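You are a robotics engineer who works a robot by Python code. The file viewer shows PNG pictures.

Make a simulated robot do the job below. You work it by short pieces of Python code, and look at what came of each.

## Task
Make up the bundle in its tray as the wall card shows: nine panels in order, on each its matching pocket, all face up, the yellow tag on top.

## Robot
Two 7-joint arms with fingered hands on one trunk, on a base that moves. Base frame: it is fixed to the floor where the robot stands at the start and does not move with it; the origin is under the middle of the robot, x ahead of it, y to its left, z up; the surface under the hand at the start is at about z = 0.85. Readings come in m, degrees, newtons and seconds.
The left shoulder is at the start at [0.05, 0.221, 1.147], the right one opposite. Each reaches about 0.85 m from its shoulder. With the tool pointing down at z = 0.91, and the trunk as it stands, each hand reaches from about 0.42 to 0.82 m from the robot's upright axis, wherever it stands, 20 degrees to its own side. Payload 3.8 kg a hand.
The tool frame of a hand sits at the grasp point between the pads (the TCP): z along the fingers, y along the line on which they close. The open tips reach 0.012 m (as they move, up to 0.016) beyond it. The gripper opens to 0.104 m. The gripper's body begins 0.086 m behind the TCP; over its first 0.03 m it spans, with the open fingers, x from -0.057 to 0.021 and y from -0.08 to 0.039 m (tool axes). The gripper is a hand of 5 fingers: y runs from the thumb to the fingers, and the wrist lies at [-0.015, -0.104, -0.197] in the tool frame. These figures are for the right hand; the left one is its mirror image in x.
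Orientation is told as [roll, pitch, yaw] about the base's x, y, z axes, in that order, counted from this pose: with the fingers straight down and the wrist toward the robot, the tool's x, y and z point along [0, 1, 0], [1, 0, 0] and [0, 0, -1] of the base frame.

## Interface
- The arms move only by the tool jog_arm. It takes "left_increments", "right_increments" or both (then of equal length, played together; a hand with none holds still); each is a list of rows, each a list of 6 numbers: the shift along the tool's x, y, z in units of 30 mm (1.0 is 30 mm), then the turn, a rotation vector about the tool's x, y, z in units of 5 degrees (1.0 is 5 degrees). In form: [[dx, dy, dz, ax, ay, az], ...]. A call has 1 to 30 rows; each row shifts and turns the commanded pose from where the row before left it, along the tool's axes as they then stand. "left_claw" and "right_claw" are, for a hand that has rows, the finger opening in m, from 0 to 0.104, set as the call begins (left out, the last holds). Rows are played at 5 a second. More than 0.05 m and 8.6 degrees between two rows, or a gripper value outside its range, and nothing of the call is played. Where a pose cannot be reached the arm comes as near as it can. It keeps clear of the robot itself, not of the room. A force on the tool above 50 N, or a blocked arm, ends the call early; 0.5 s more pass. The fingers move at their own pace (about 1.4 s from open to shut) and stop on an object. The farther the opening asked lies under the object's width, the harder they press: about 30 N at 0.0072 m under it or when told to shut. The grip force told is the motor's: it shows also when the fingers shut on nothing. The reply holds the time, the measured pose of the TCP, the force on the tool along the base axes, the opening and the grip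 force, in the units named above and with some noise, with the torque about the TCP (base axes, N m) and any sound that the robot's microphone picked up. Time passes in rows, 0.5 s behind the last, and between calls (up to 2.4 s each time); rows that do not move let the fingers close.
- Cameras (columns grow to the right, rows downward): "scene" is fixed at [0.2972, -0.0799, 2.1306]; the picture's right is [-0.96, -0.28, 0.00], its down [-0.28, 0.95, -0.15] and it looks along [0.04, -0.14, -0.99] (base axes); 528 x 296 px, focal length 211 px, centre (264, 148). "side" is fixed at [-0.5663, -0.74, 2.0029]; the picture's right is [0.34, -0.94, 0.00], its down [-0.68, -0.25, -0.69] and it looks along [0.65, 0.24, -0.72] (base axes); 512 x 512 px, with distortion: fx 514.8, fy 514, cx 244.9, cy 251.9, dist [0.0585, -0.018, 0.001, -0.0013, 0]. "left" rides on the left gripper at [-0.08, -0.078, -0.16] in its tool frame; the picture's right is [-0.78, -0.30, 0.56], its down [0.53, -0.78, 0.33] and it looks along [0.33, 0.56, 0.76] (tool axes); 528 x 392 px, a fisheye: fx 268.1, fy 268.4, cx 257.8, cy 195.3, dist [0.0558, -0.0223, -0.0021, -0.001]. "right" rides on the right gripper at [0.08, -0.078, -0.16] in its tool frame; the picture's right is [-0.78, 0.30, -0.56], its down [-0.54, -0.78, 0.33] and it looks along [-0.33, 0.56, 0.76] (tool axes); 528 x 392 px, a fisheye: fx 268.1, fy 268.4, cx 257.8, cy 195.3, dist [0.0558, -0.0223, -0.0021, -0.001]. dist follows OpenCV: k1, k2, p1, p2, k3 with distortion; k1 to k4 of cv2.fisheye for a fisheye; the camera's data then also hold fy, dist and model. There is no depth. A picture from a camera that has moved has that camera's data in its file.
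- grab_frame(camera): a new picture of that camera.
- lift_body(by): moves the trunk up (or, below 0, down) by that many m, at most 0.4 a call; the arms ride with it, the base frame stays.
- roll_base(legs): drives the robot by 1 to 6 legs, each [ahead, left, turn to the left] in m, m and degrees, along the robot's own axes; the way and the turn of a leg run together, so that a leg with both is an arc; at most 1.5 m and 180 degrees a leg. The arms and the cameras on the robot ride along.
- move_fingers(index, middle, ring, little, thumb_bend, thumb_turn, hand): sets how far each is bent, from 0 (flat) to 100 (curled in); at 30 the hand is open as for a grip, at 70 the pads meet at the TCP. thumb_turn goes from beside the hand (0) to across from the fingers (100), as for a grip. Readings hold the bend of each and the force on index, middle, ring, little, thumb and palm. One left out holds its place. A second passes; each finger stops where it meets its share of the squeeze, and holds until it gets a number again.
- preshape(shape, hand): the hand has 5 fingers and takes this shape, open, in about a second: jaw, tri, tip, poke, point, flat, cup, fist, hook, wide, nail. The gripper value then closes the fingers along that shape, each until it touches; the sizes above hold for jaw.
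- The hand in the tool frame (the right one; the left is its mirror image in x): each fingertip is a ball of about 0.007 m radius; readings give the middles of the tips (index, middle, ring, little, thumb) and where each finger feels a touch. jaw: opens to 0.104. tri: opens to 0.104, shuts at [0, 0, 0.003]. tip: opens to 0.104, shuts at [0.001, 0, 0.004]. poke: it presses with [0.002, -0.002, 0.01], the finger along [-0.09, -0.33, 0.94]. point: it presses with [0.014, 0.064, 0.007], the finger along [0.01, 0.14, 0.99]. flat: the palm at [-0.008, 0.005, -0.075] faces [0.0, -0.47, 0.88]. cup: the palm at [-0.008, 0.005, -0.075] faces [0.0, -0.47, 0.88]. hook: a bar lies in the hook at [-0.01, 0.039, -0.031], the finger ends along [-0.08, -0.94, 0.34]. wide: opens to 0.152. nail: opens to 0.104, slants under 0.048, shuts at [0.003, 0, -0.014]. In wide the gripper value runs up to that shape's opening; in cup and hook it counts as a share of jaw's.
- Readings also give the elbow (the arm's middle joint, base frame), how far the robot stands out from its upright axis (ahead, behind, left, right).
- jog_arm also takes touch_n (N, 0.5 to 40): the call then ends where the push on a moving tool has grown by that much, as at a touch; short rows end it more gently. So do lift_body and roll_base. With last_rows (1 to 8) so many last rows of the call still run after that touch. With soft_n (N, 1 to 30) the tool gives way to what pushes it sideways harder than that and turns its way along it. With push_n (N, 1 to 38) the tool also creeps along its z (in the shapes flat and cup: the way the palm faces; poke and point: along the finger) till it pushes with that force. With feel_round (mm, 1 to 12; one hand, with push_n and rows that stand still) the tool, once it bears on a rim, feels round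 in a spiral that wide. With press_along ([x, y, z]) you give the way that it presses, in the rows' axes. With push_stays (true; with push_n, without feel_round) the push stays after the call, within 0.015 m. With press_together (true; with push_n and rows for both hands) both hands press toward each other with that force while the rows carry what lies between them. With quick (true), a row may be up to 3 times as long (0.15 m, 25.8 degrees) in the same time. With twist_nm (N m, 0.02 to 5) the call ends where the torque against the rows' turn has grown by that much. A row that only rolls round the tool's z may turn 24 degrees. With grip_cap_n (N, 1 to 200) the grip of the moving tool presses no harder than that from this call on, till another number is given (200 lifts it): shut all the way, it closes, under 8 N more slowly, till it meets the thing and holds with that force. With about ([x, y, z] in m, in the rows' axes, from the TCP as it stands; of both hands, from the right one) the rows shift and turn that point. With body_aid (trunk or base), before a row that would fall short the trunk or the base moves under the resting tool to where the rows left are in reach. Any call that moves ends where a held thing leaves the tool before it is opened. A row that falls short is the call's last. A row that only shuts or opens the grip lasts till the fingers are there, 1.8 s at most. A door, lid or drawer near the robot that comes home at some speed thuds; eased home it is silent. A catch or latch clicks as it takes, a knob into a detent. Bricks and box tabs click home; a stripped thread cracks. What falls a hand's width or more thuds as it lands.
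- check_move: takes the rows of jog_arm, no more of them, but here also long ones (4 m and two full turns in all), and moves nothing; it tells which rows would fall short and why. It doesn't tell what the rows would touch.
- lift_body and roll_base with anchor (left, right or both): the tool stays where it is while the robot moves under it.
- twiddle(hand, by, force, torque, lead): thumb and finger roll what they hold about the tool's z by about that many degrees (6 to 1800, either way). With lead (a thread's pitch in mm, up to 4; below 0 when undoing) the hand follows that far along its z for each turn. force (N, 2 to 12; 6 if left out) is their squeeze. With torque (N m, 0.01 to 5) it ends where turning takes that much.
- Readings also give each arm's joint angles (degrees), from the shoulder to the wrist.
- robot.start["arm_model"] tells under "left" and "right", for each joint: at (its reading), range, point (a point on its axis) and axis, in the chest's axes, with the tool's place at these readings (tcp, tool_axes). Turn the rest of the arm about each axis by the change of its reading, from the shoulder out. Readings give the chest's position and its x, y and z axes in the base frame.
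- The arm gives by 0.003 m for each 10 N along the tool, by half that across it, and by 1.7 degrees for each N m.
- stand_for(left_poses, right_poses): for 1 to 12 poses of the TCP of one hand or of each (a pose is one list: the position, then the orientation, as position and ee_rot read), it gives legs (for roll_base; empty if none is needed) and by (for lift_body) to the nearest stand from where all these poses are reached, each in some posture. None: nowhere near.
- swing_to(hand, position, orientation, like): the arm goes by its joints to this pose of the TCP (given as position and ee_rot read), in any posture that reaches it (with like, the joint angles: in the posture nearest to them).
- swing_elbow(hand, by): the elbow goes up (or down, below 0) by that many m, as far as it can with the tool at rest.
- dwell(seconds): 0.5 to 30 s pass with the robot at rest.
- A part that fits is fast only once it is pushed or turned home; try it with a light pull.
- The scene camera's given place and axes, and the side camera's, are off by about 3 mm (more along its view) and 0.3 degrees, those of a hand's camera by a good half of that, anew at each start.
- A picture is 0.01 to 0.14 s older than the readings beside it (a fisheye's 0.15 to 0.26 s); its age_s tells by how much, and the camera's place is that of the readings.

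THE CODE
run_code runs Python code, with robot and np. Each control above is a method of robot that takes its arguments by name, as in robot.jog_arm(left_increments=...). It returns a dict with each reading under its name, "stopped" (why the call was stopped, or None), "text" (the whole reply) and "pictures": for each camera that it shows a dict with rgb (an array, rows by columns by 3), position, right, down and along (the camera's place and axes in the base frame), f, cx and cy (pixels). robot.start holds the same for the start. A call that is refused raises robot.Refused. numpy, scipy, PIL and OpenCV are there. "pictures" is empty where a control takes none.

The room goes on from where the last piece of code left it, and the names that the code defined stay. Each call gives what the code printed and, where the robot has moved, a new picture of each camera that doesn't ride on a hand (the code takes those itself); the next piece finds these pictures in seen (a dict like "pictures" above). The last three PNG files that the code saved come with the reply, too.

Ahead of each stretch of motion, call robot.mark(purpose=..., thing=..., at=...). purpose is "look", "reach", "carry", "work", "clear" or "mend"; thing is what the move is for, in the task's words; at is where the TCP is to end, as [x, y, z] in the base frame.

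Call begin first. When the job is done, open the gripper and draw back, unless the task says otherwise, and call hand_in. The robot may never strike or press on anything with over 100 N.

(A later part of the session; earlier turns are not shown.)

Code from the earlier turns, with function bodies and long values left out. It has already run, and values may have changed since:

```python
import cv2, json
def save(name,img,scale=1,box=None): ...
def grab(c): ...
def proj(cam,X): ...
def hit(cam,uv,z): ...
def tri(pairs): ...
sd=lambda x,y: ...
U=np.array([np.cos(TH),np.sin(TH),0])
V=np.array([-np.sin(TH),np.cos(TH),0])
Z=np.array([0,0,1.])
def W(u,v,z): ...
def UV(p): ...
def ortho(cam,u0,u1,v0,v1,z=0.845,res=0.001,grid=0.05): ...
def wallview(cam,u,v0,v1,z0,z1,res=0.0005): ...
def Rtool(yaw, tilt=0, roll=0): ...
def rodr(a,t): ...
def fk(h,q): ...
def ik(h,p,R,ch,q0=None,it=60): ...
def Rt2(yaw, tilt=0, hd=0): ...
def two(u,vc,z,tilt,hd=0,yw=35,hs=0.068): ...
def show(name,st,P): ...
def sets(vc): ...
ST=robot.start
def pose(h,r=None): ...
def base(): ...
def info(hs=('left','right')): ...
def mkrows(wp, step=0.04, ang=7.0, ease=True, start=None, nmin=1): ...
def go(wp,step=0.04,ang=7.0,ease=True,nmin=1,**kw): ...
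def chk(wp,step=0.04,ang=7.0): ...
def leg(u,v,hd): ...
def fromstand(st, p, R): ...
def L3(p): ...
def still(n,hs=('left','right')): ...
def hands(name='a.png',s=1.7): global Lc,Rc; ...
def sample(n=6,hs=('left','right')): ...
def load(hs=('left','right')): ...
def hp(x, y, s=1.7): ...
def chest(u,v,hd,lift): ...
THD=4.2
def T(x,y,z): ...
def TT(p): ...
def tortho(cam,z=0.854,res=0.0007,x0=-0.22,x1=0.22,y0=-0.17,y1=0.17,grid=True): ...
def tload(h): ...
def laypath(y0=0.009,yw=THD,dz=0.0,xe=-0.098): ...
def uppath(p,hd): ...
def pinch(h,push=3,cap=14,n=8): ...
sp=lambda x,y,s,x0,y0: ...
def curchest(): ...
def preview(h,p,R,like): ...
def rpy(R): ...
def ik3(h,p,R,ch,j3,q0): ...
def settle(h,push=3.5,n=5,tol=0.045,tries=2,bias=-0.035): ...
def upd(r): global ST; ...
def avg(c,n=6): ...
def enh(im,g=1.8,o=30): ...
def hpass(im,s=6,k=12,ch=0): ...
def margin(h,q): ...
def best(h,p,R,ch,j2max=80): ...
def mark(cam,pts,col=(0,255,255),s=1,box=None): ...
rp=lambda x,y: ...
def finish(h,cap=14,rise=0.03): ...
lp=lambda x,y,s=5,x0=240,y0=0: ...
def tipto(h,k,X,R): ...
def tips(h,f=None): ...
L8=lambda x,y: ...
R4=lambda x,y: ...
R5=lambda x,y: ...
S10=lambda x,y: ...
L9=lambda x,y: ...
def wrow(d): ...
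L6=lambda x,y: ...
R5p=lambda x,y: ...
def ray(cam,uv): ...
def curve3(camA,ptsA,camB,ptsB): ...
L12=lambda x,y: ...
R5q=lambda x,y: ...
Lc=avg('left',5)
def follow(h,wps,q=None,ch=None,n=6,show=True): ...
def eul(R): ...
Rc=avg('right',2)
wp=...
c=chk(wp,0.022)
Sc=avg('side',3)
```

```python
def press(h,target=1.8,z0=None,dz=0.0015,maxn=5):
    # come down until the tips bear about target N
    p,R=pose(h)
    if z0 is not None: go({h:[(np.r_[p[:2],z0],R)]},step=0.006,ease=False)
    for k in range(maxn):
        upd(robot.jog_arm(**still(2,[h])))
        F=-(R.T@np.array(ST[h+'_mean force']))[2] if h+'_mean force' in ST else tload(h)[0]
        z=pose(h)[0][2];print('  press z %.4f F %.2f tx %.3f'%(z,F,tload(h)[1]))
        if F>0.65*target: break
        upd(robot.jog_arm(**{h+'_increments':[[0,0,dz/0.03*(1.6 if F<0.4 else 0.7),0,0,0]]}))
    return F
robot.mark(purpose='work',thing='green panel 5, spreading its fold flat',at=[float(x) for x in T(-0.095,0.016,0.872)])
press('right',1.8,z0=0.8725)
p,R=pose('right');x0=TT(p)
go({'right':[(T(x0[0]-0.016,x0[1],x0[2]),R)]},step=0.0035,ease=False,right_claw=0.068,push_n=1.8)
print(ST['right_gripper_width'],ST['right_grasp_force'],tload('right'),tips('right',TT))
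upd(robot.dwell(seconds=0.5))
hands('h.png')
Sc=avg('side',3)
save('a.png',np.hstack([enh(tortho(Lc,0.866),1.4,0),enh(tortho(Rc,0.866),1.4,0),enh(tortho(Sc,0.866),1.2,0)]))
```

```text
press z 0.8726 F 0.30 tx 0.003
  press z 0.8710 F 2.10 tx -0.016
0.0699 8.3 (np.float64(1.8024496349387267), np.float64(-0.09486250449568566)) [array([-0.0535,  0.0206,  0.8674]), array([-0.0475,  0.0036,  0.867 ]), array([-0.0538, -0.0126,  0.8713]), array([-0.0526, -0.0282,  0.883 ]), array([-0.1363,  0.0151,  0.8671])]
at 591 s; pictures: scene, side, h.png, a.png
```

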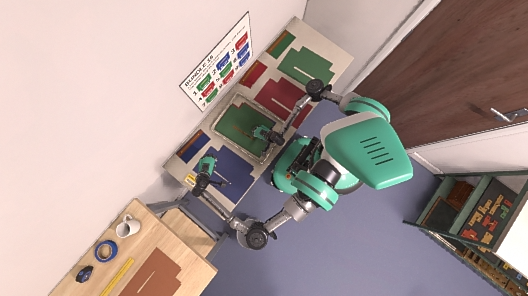

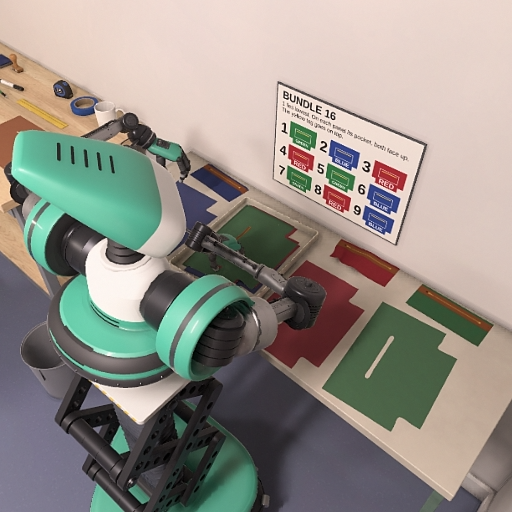

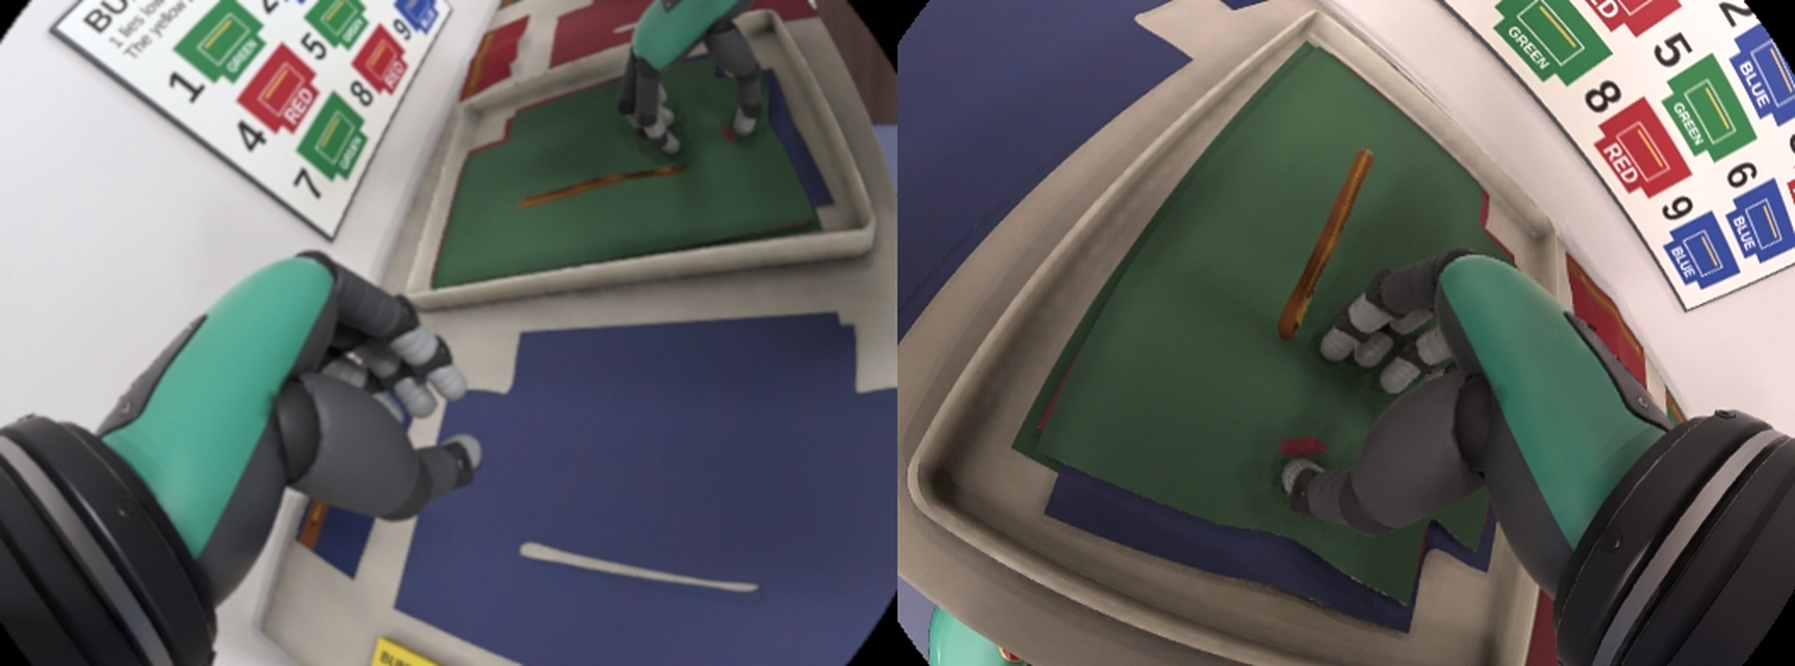

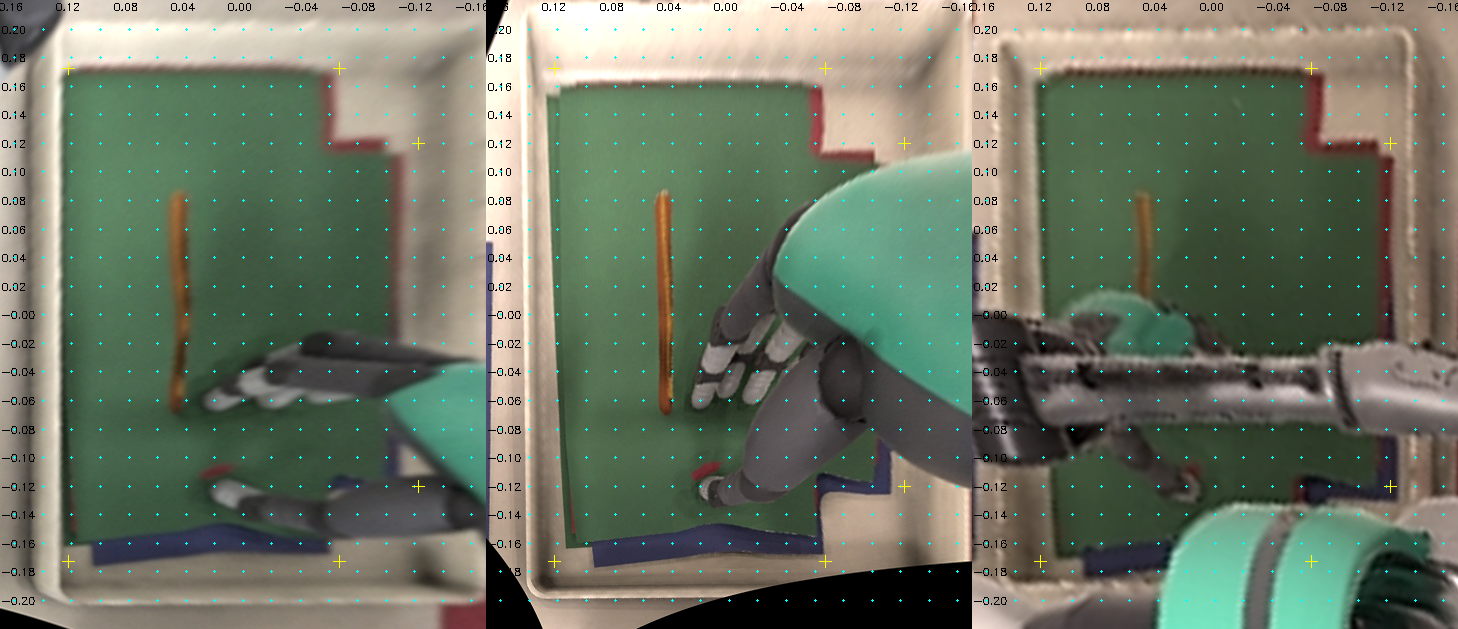

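```python
Rp=Rtool(-76,2.2,13)
ph=W(0.772,-0.645,0.915)
robot.mark(purpose='reach',thing='green pocket for panel 5',at=[float(x) for x in W(0.772,-0.645,0.865)])
p,R=pose('right')
wp={'right':[(p+0.03*Z,R),(W(0.58,-0.27,0.96),Rtool(-10,3,2)),(W(0.72,-0.54,0.96),Rtool(-58,3,10)),(ph,Rp)]}
c=chk(wp,0.045);follow('right',wp['right'])
if 'every row is in reach' in c['text']: go(wp,step=0.045,right_claw=0.06,grip_cap_n=200)
info(['right'])
Rc=avg('right',6);Lc=avg('left',3);Sc=avg('side',4)
save('r.png',enh(Rc['rgb'],1.2,0),2.4)
save('a.png',enh(ortho(Rc,0.69,0.86,-0.87,-0.54,0.853,0.0003,0.02),1.5,0))
save('b.png',np.hstack([enh(tortho(Lc,0.866),1.4,0),enh(tortho(Sc,0.866),1.2,0)]))
```

```text
every row is in reach
right fingertips at the last pose, as now bent (base frame): [[0.471, -0.922, 0.913], [0.454, -0.927, 0.91], [0.439, -0.917, 0.909], [0.42, -0.916, 0.918], [0.474, -0.86, 0.91]]
[ 0.485 -0.15   0.901] [ 68.  10. -87. 106.  27. -95.  88.] 0.0
[ 0.58 -0.27  0.96] [ 73.  28. -78. 110.  32. -95.  87.] 0.0
[ 0.72 -0.54  0.96] [ 71.  43. -68.  85.  32. -91.  99.] 0.0
[ 0.772 -0.645  0.915] [ 72.  36. -67.  55.  29. -80. 103.] 0.0
t 594.9 base [ 0.085 -0.27   1.9  ] chest [-0.0287, -0.2769, 1.2131] [0.9355, -0.3443, -0.079]
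right uvz [ 0.7704 -0.6462  0.9142] rot [ 12.9  -2.  -75.9] F [-0.1, -0.3, 0.4] w 0.0588 g 0.1 ff [0.1, 0.0, 0.0, 0.1, 0.0, 0.1] q [ 71  36 -64  56  28 -81 102] el [ 0.37 -0.63  1.12]
at 595 s; pictures: scene, side, r.png, a.png, b.png
```

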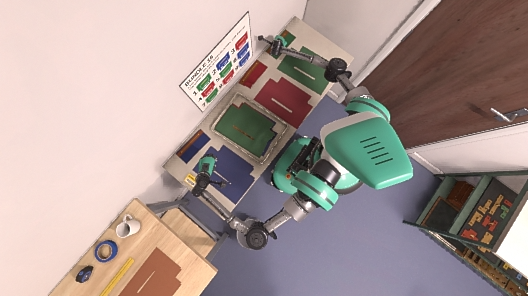

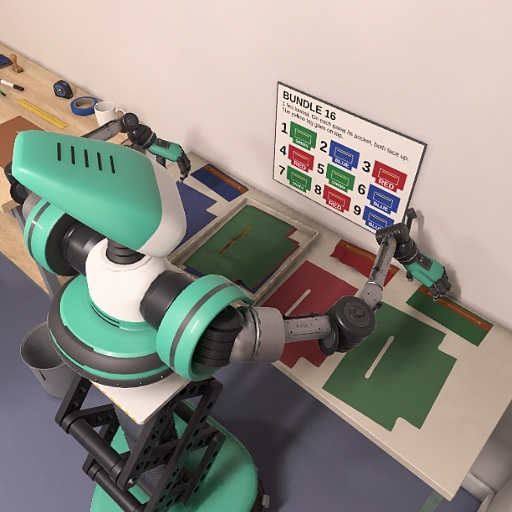

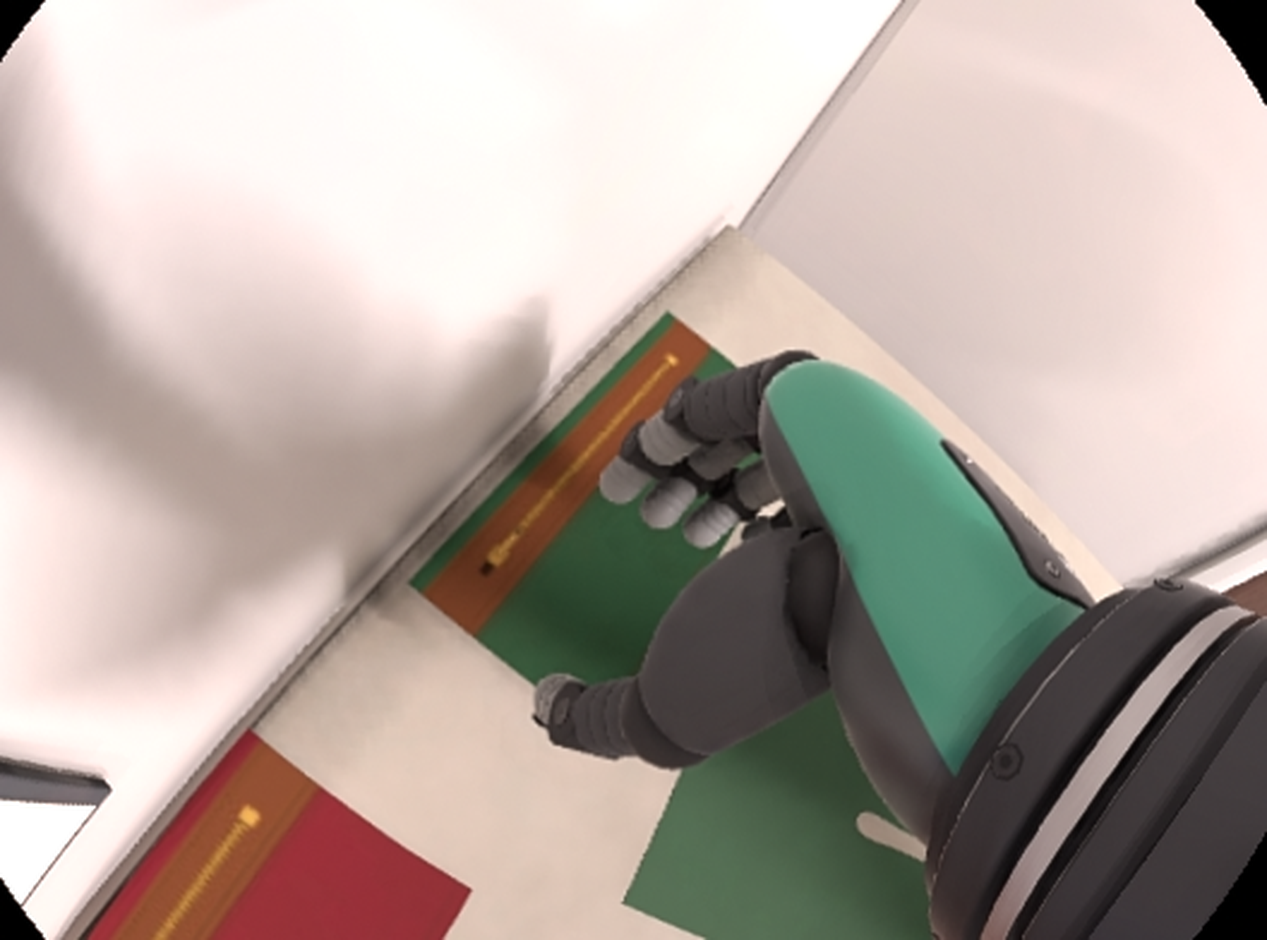

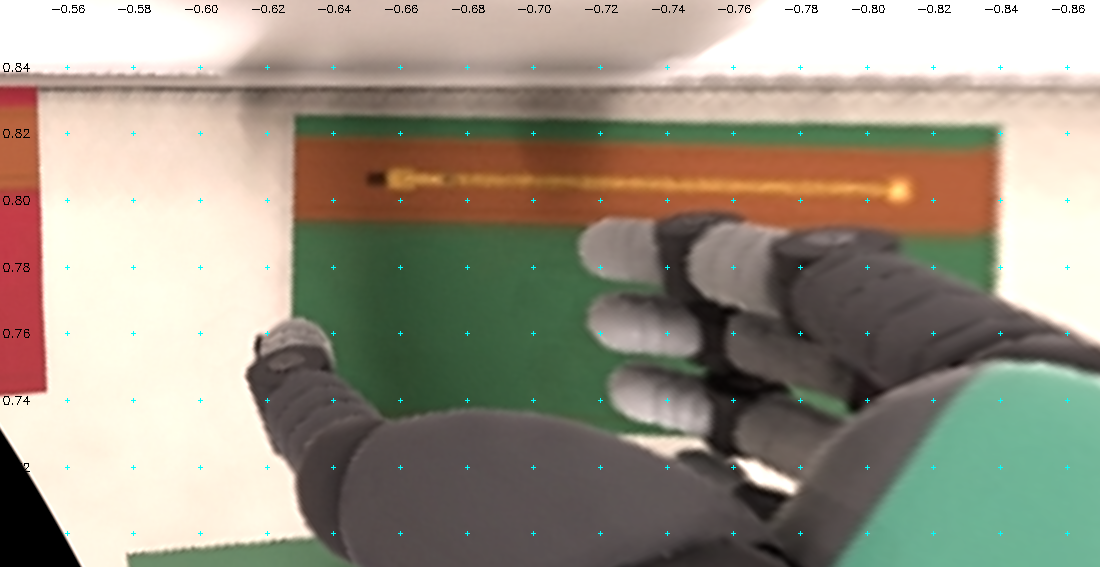

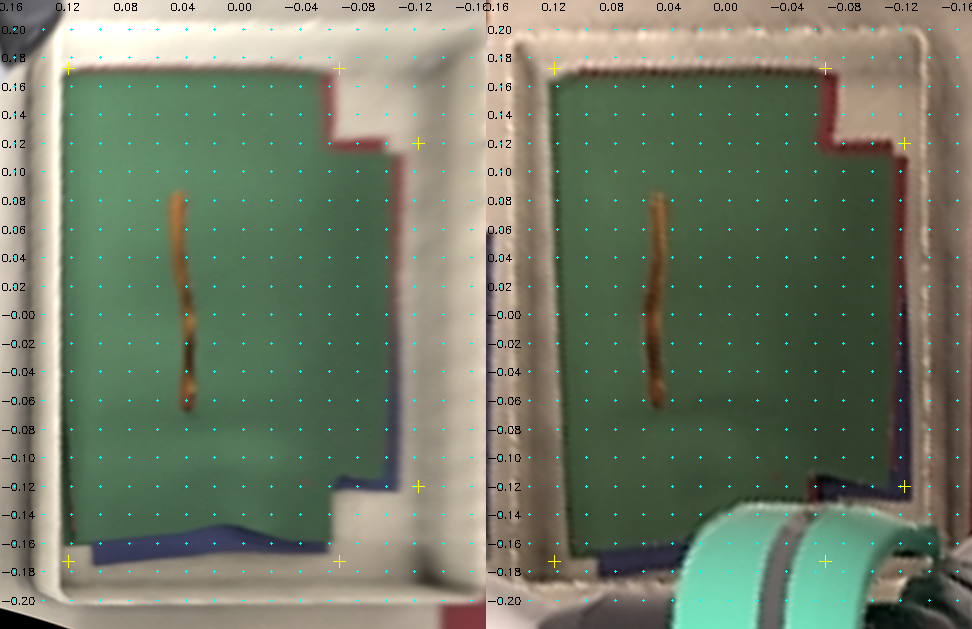

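```python
Rd=Rtool(-78,11,13)
X=W(0.778,-0.6285,0.867)
go({'right':[(tipto('right',4,X,Rd),Rd)]},step=0.015)
print(tips('right'));info(['right'])
Rc=avg('right',6)
im=Rc['rgb'].copy()
p,R=pose('right');tp=p+R@np.array(ST['right_fingertips'][4]);g=np.r_[tp[:2],0.853]
k=proj(Rc,g);print(k,proj(Rc,tp))
big=cv2.resize(enh(im,1.6,0)[int(k[1])-60:int(k[1])+50,int(k[0])-70:int(k[0])+60],None,fx=9,fy=9,interpolation=cv2.INTER_CUBIC)
for X_,col in ((g,(0,255,255)),(tp,(255,0,255))):
    q=proj(Rc,X_);cv2.drawMarker(big,(int((q[0]-int(k[0])+70+.5)*9),int((q[1]-int(k[1])+60+.5)*9)),col,0,14,1)
save('r.png',big,1)
save('a.png',enh(ortho(Rc,0.71,0.85,-0.72,-0.56,0.853,0.00016,0.01),1.6,0))
```

```text
[array([ 0.7997, -0.6964,  0.8799]), array([ 0.7837, -0.7004,  0.878 ]), array([ 0.7675, -0.705 ,  0.8773]), array([ 0.7499, -0.708 ,  0.8853]), array([ 0.7786, -0.6272,  0.8665])]
t 596.4 base [ 0.085 -0.27   1.9  ] chest [-0.0289, -0.277, 1.2131] [0.9356, -0.3442, -0.0788]
right uvz [ 0.786  -0.6622  0.8759] rot [ 13.1 -10.8 -78.1] F [0.1, -0.5, 0.0] w 0.0588 g 0.0 ff [0.1, 0.1, 0.0, 0.0, 0.0, 0.0] q [ 70  28 -69  42  18 -75 107] el [ 0.38 -0.59  1.11]
[228.24627961 298.06024831] [234.78034825 292.58915496]
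at 596 s; pictures: scene, side, r.png, a.png
```

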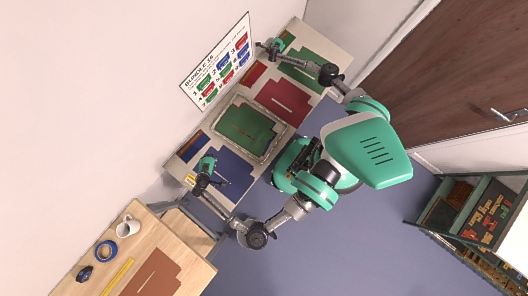

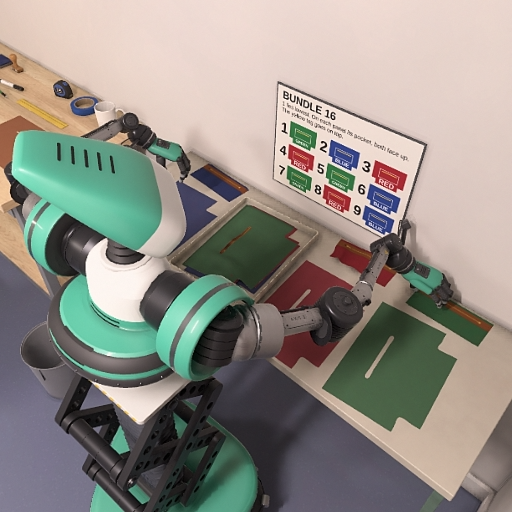

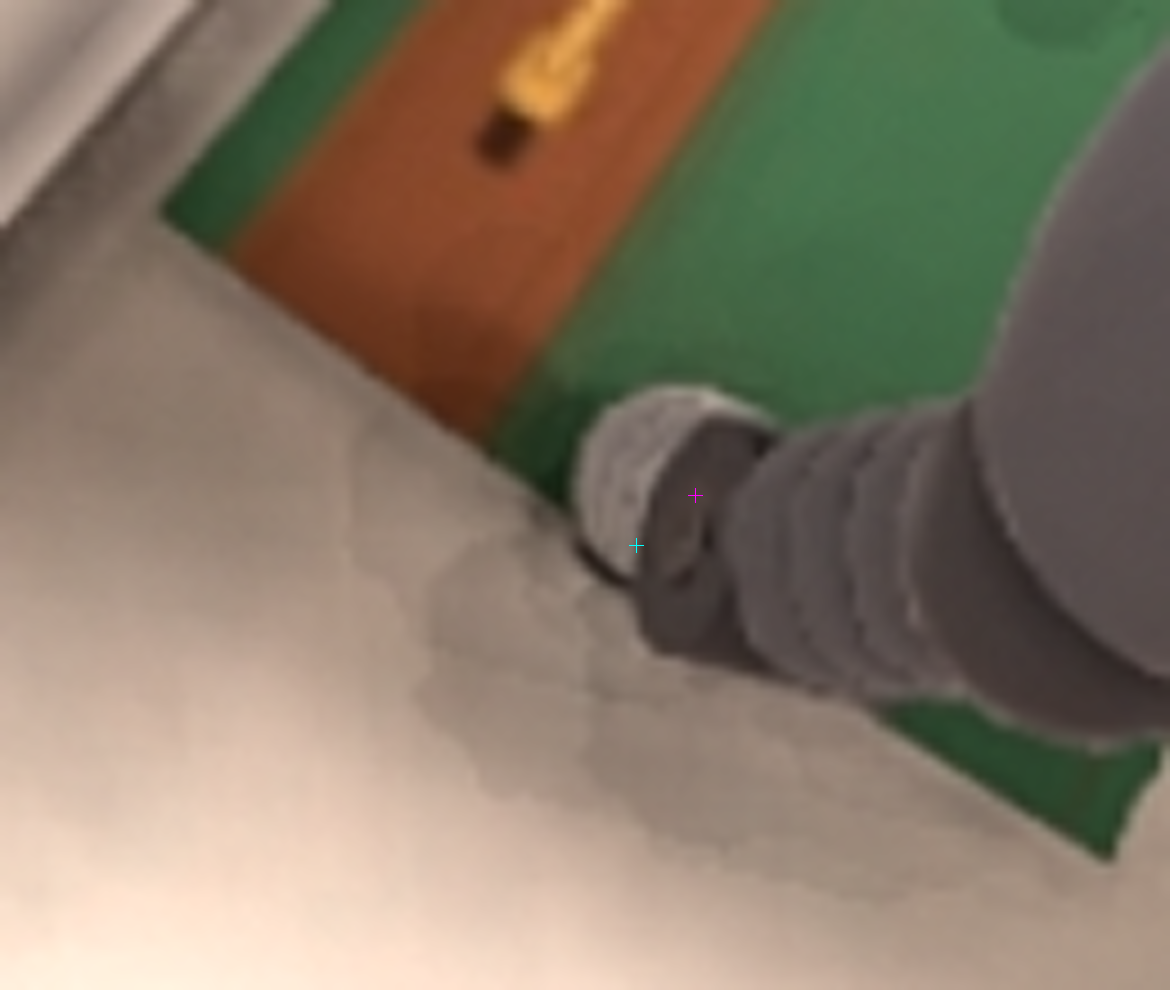

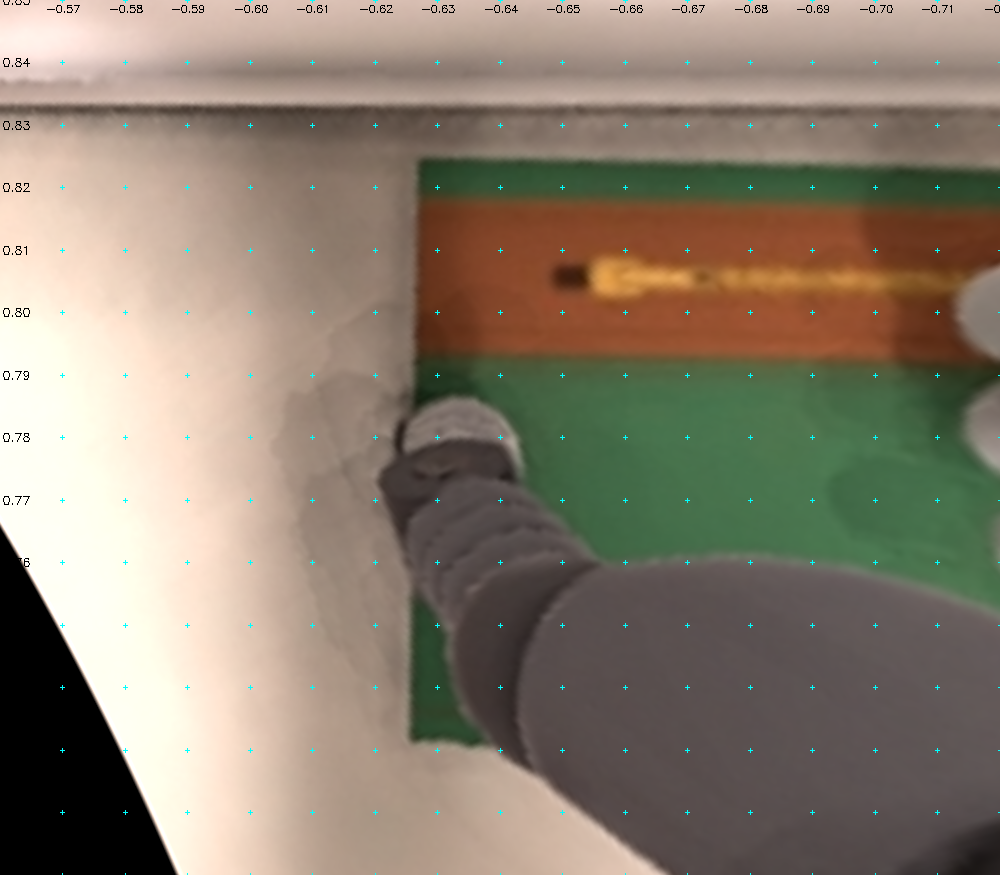

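```python
robot.mark(purpose='work',thing='top green pocket, sliding it off the lower one',at=[float(x) for x in W(0.786,-0.60,0.868)])
p,R=pose('right')
go({'right':[(p-0.0005*V-0.0065*Z,R)]},step=0.004,ease=False)
F=press('right',1.5,dz=0.001)
print(tips('right')[4])
p,R=pose('right')
go({'right':[(p+0.028*V,R)]},step=0.007,ease=False,push_n=1.5)
print(tload('right'),tips('right')[4])
Rc=avg('right',3);Sc=avg('side',5)
save('a.png',np.vstack([enh(ortho(Rc,0.70,0.85,-0.87,-0.53,0.853,0.0003,0.02),1.5,0),enh(ortho(Sc,0.70,0.85,-0.87,-0.53,0.853,0.0003,0.02),1.2,0)]))
```

```text
press z 0.8689 F -0.17 tx -0.015
  press z 0.8693 F 2.29 tx 0.068
[ 0.7786 -0.6282  0.8599]
(np.float64(3.456445756536085), np.float64(0.1487904316371718)) [ 0.7796 -0.6002  0.8604]
at 600 s; pictures: scene, side, a.png
```

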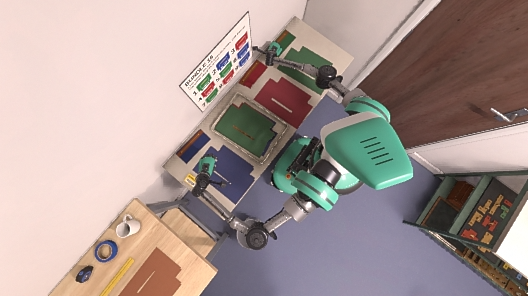

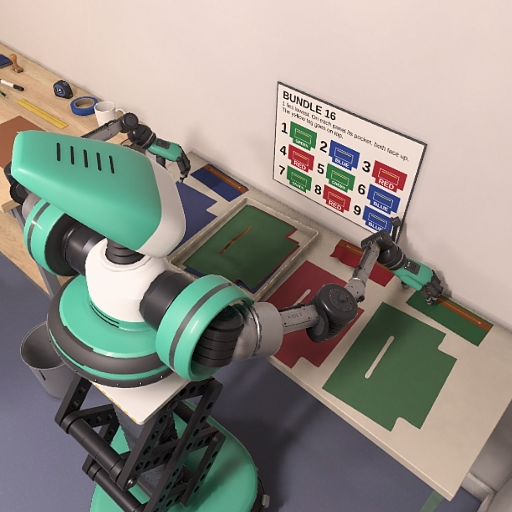

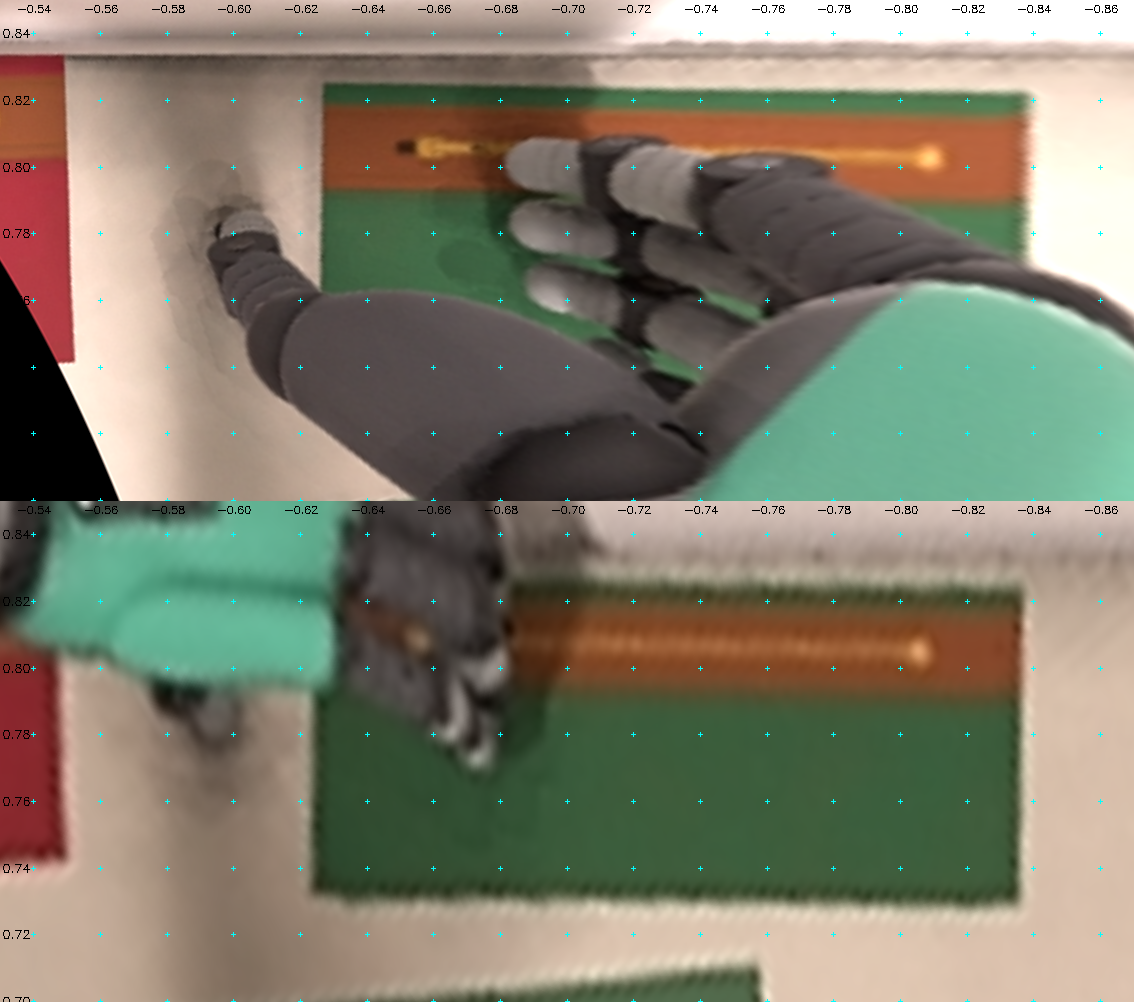

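```python
p,R=pose('right');t=tips('right')[4]
d=(-0.6315-t[1])*V+(0.778-t[0])*U
go({'right':[(p+0.006*Z+0.25*d,R),(p+0.007*Z+d,R),(p+0.0012*Z+d,R)]},step=0.012)
F=press('right',1.3,dz=0.0008)
print(tips('right')[4])
p,R=pose('right')
go({'right':[(p+0.02*V,R)]},step=0.005,ease=False,push_n=1.3)
print(tload('right'),tips('right')[4])
Rc=avg('right',3);Sc=avg('side',5)
save('a.png',np.vstack([enh(ortho(Rc,0.70,0.85,-0.87,-0.53,0.853,0.0003,0.02),1.5,0),enh(ortho(Sc,0.70,0.85,-0.87,-0.53,0.853,0.0003,0.02),1.2,0)]))
```

```text
press z 0.8696 F 0.85 tx 0.039
[ 0.7778 -0.6289  0.8595]
(np.float64(1.9809782534147584), np.float64(0.08624997491949157)) [ 0.7775 -0.6106  0.8583]
at 604 s; pictures: scene, side, a.png
```

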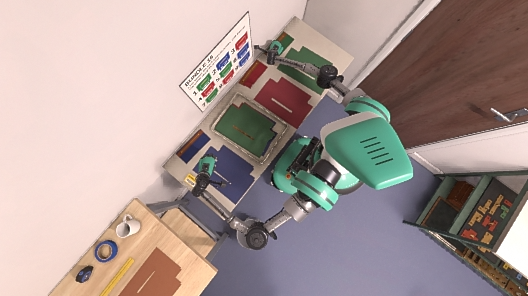

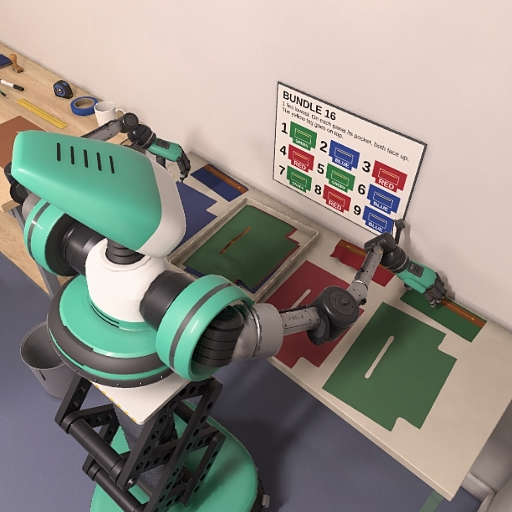

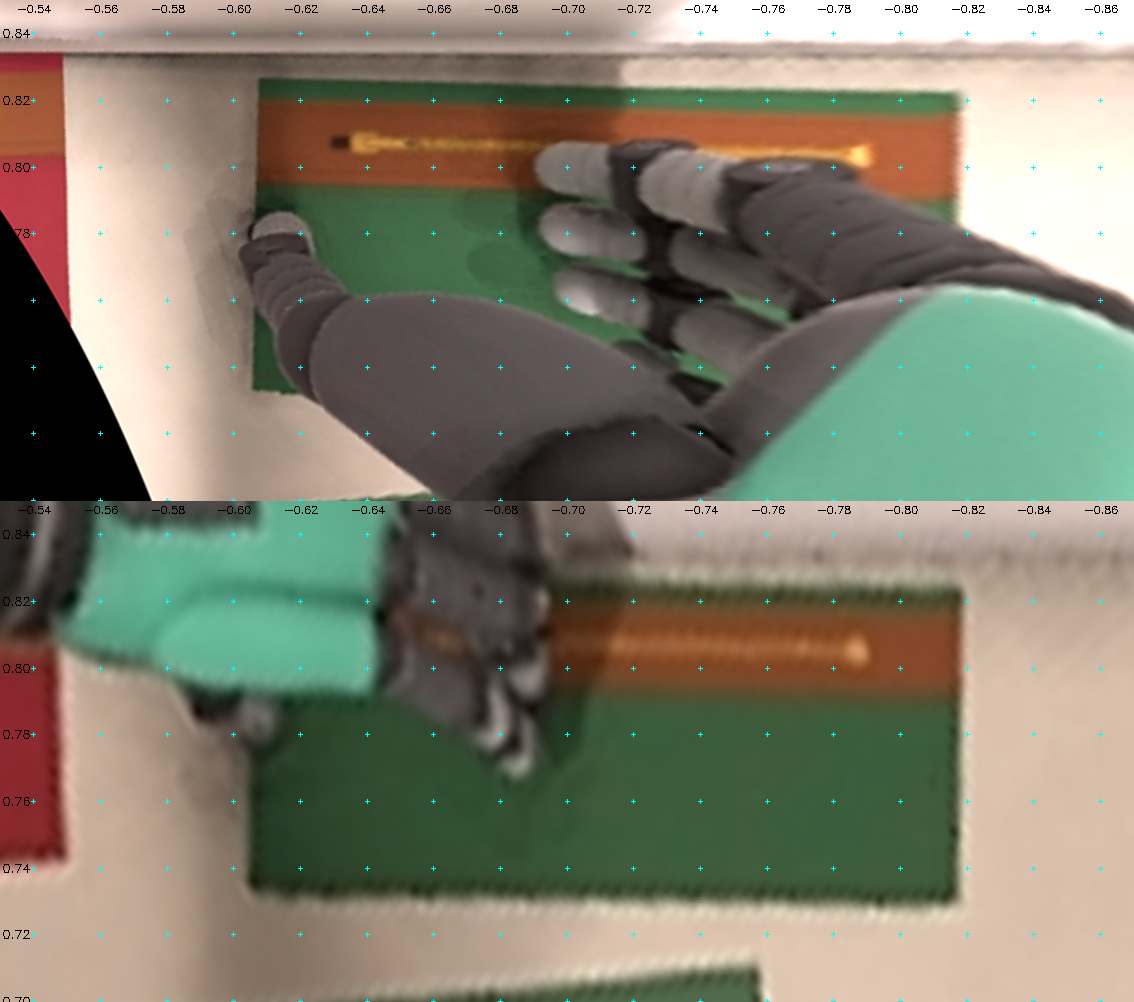

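```python
robot.mark(purpose='reach',thing='green pocket for panel 5',at=[float(x) for x in W(0.782,-0.672,0.864)])
Rp=Rtool(-79,2.2,13)
p,R=pose('right')
go({'right':[(p+0.008*Z-0.005*V,R),(W(0.782,-0.672,0.873),Rp)]},step=0.012,right_claw=0.078)
go({'right':[(W(0.782,-0.672,0.8655),Rp)]},step=0.006)
settle('right',2.8,n=4,tol=0.035,bias=-0.01)
print(tips('right'),ST['right_bend'])
def pk(name='a.png',v0=-0.87,v1=-0.53,cam='right'):
    global Rc,Sc,Lc
    c=avg(cam,3);Sc=avg('side',5)
    if cam=='right': Rc=c
    else: Lc=c
    save(name,np.vstack([enh(ortho(c,0.70,0.85,v0,v1,0.853,0.0003,0.02),1.5,0),enh(ortho(Sc,0.70,0.85,v0,v1,0.853,0.0003,0.02),1.2,0)]))
pk()
```

```text
settle F 2.4 tx 0.021 z 0.8639 w 0.0788 g 0.1 [12.8, -2.2, -101.3]
[array([ 0.7975, -0.7161,  0.8635]), array([ 0.7809, -0.7188,  0.8601]), array([ 0.7643, -0.7224,  0.8604]), array([ 0.7466, -0.7272,  0.8699]), array([ 0.7737, -0.6261,  0.8594])] [40.0, 40.0, 40.0, 41.0, 39.0, 99.0]
at 607 s; pictures: scene, side, a.png
```

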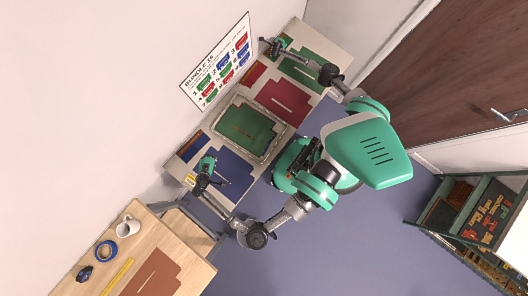

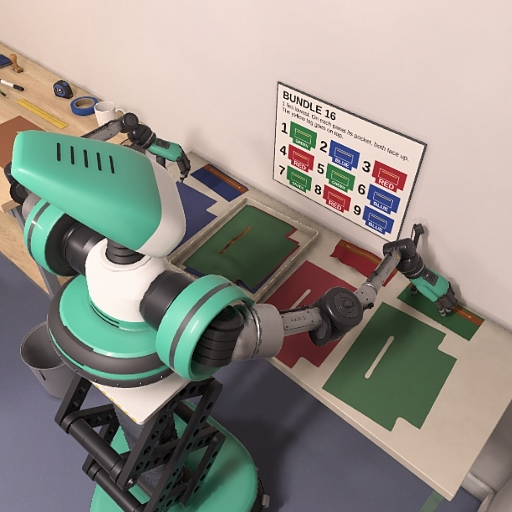

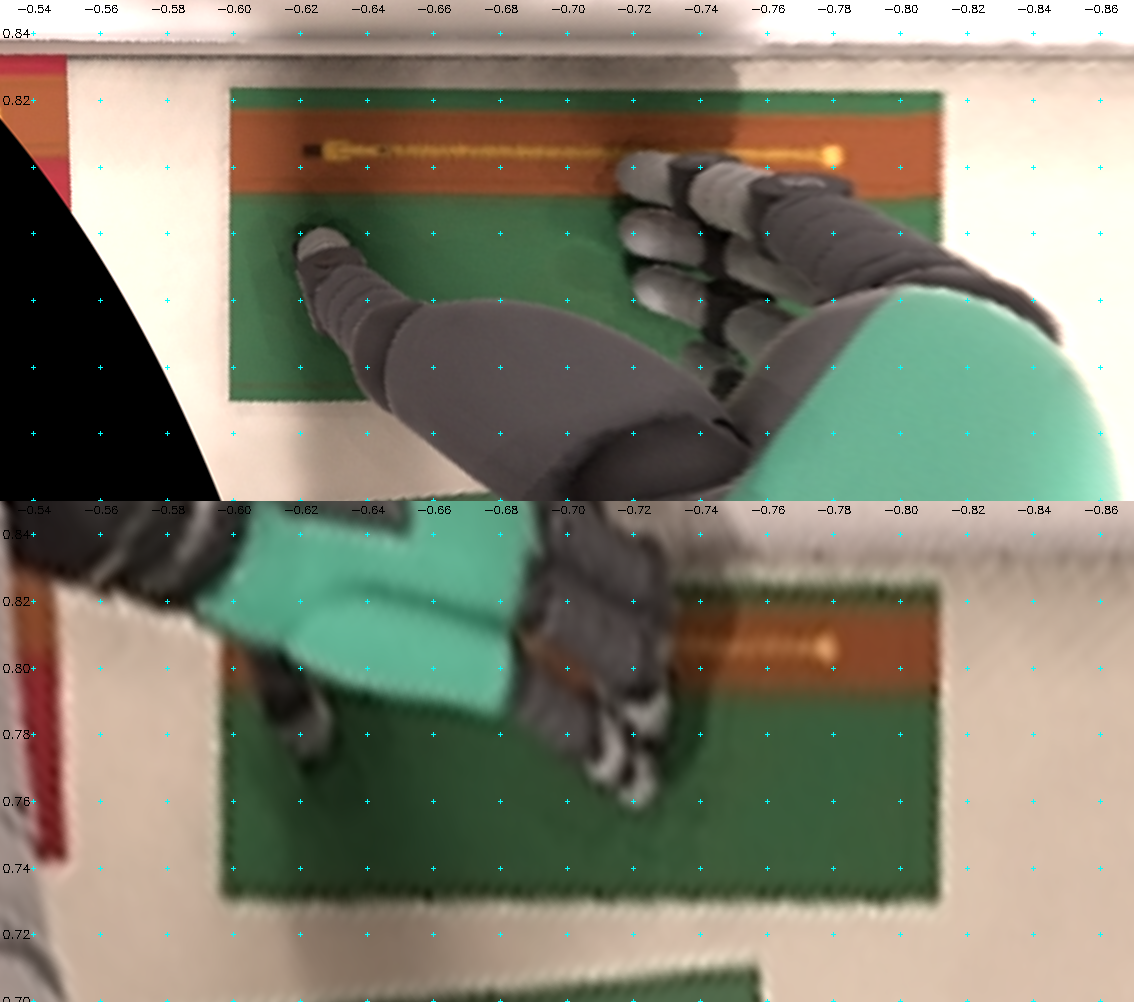

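```python
upd(robot.jog_arm(**still(3,['right']),push_n=3.1));print(tload('right'),ST.get('right_mean force'))
upd(robot.jog_arm(**still(2,['right']),right_claw=0.068,grip_cap_n=10))
print(ST['right_gripper_width'],ST['right_grasp_force'],tload('right'),tips('right'))
```

```text
(np.float64(3.497783343756707), np.float64(0.0003788838693516012)) [-0.5, 0.3, 2.65]
0.0579 6.4 (np.float64(4.265782643015721), np.float64(0.05650511456562129)) [array([ 0.7955, -0.7048,  0.8631]), array([ 0.7799, -0.7141,  0.8597]), array([ 0.7625, -0.7139,  0.8589]), array([ 0.7457, -0.7177,  0.8679]), array([ 0.7776, -0.6401,  0.8594])]
at 609 s; pictures: scene, side
```

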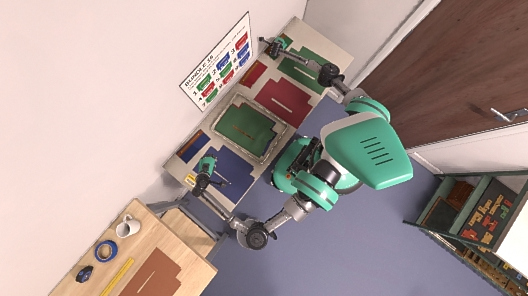

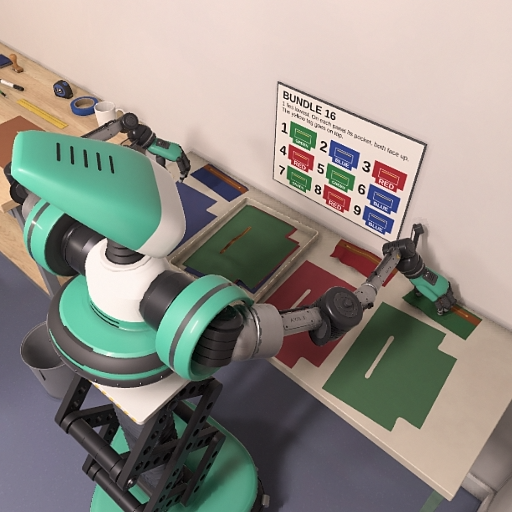

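```python
pk();save('r.png',enh(Rc['rgb'],1.4,0),4,(120,100,380,392));save('s.png',enh(Sc['rgb'],1.3,0),10,(385,255,495,350))
```

```text
at 610 s; pictures: a.png, r.png, s.png
```

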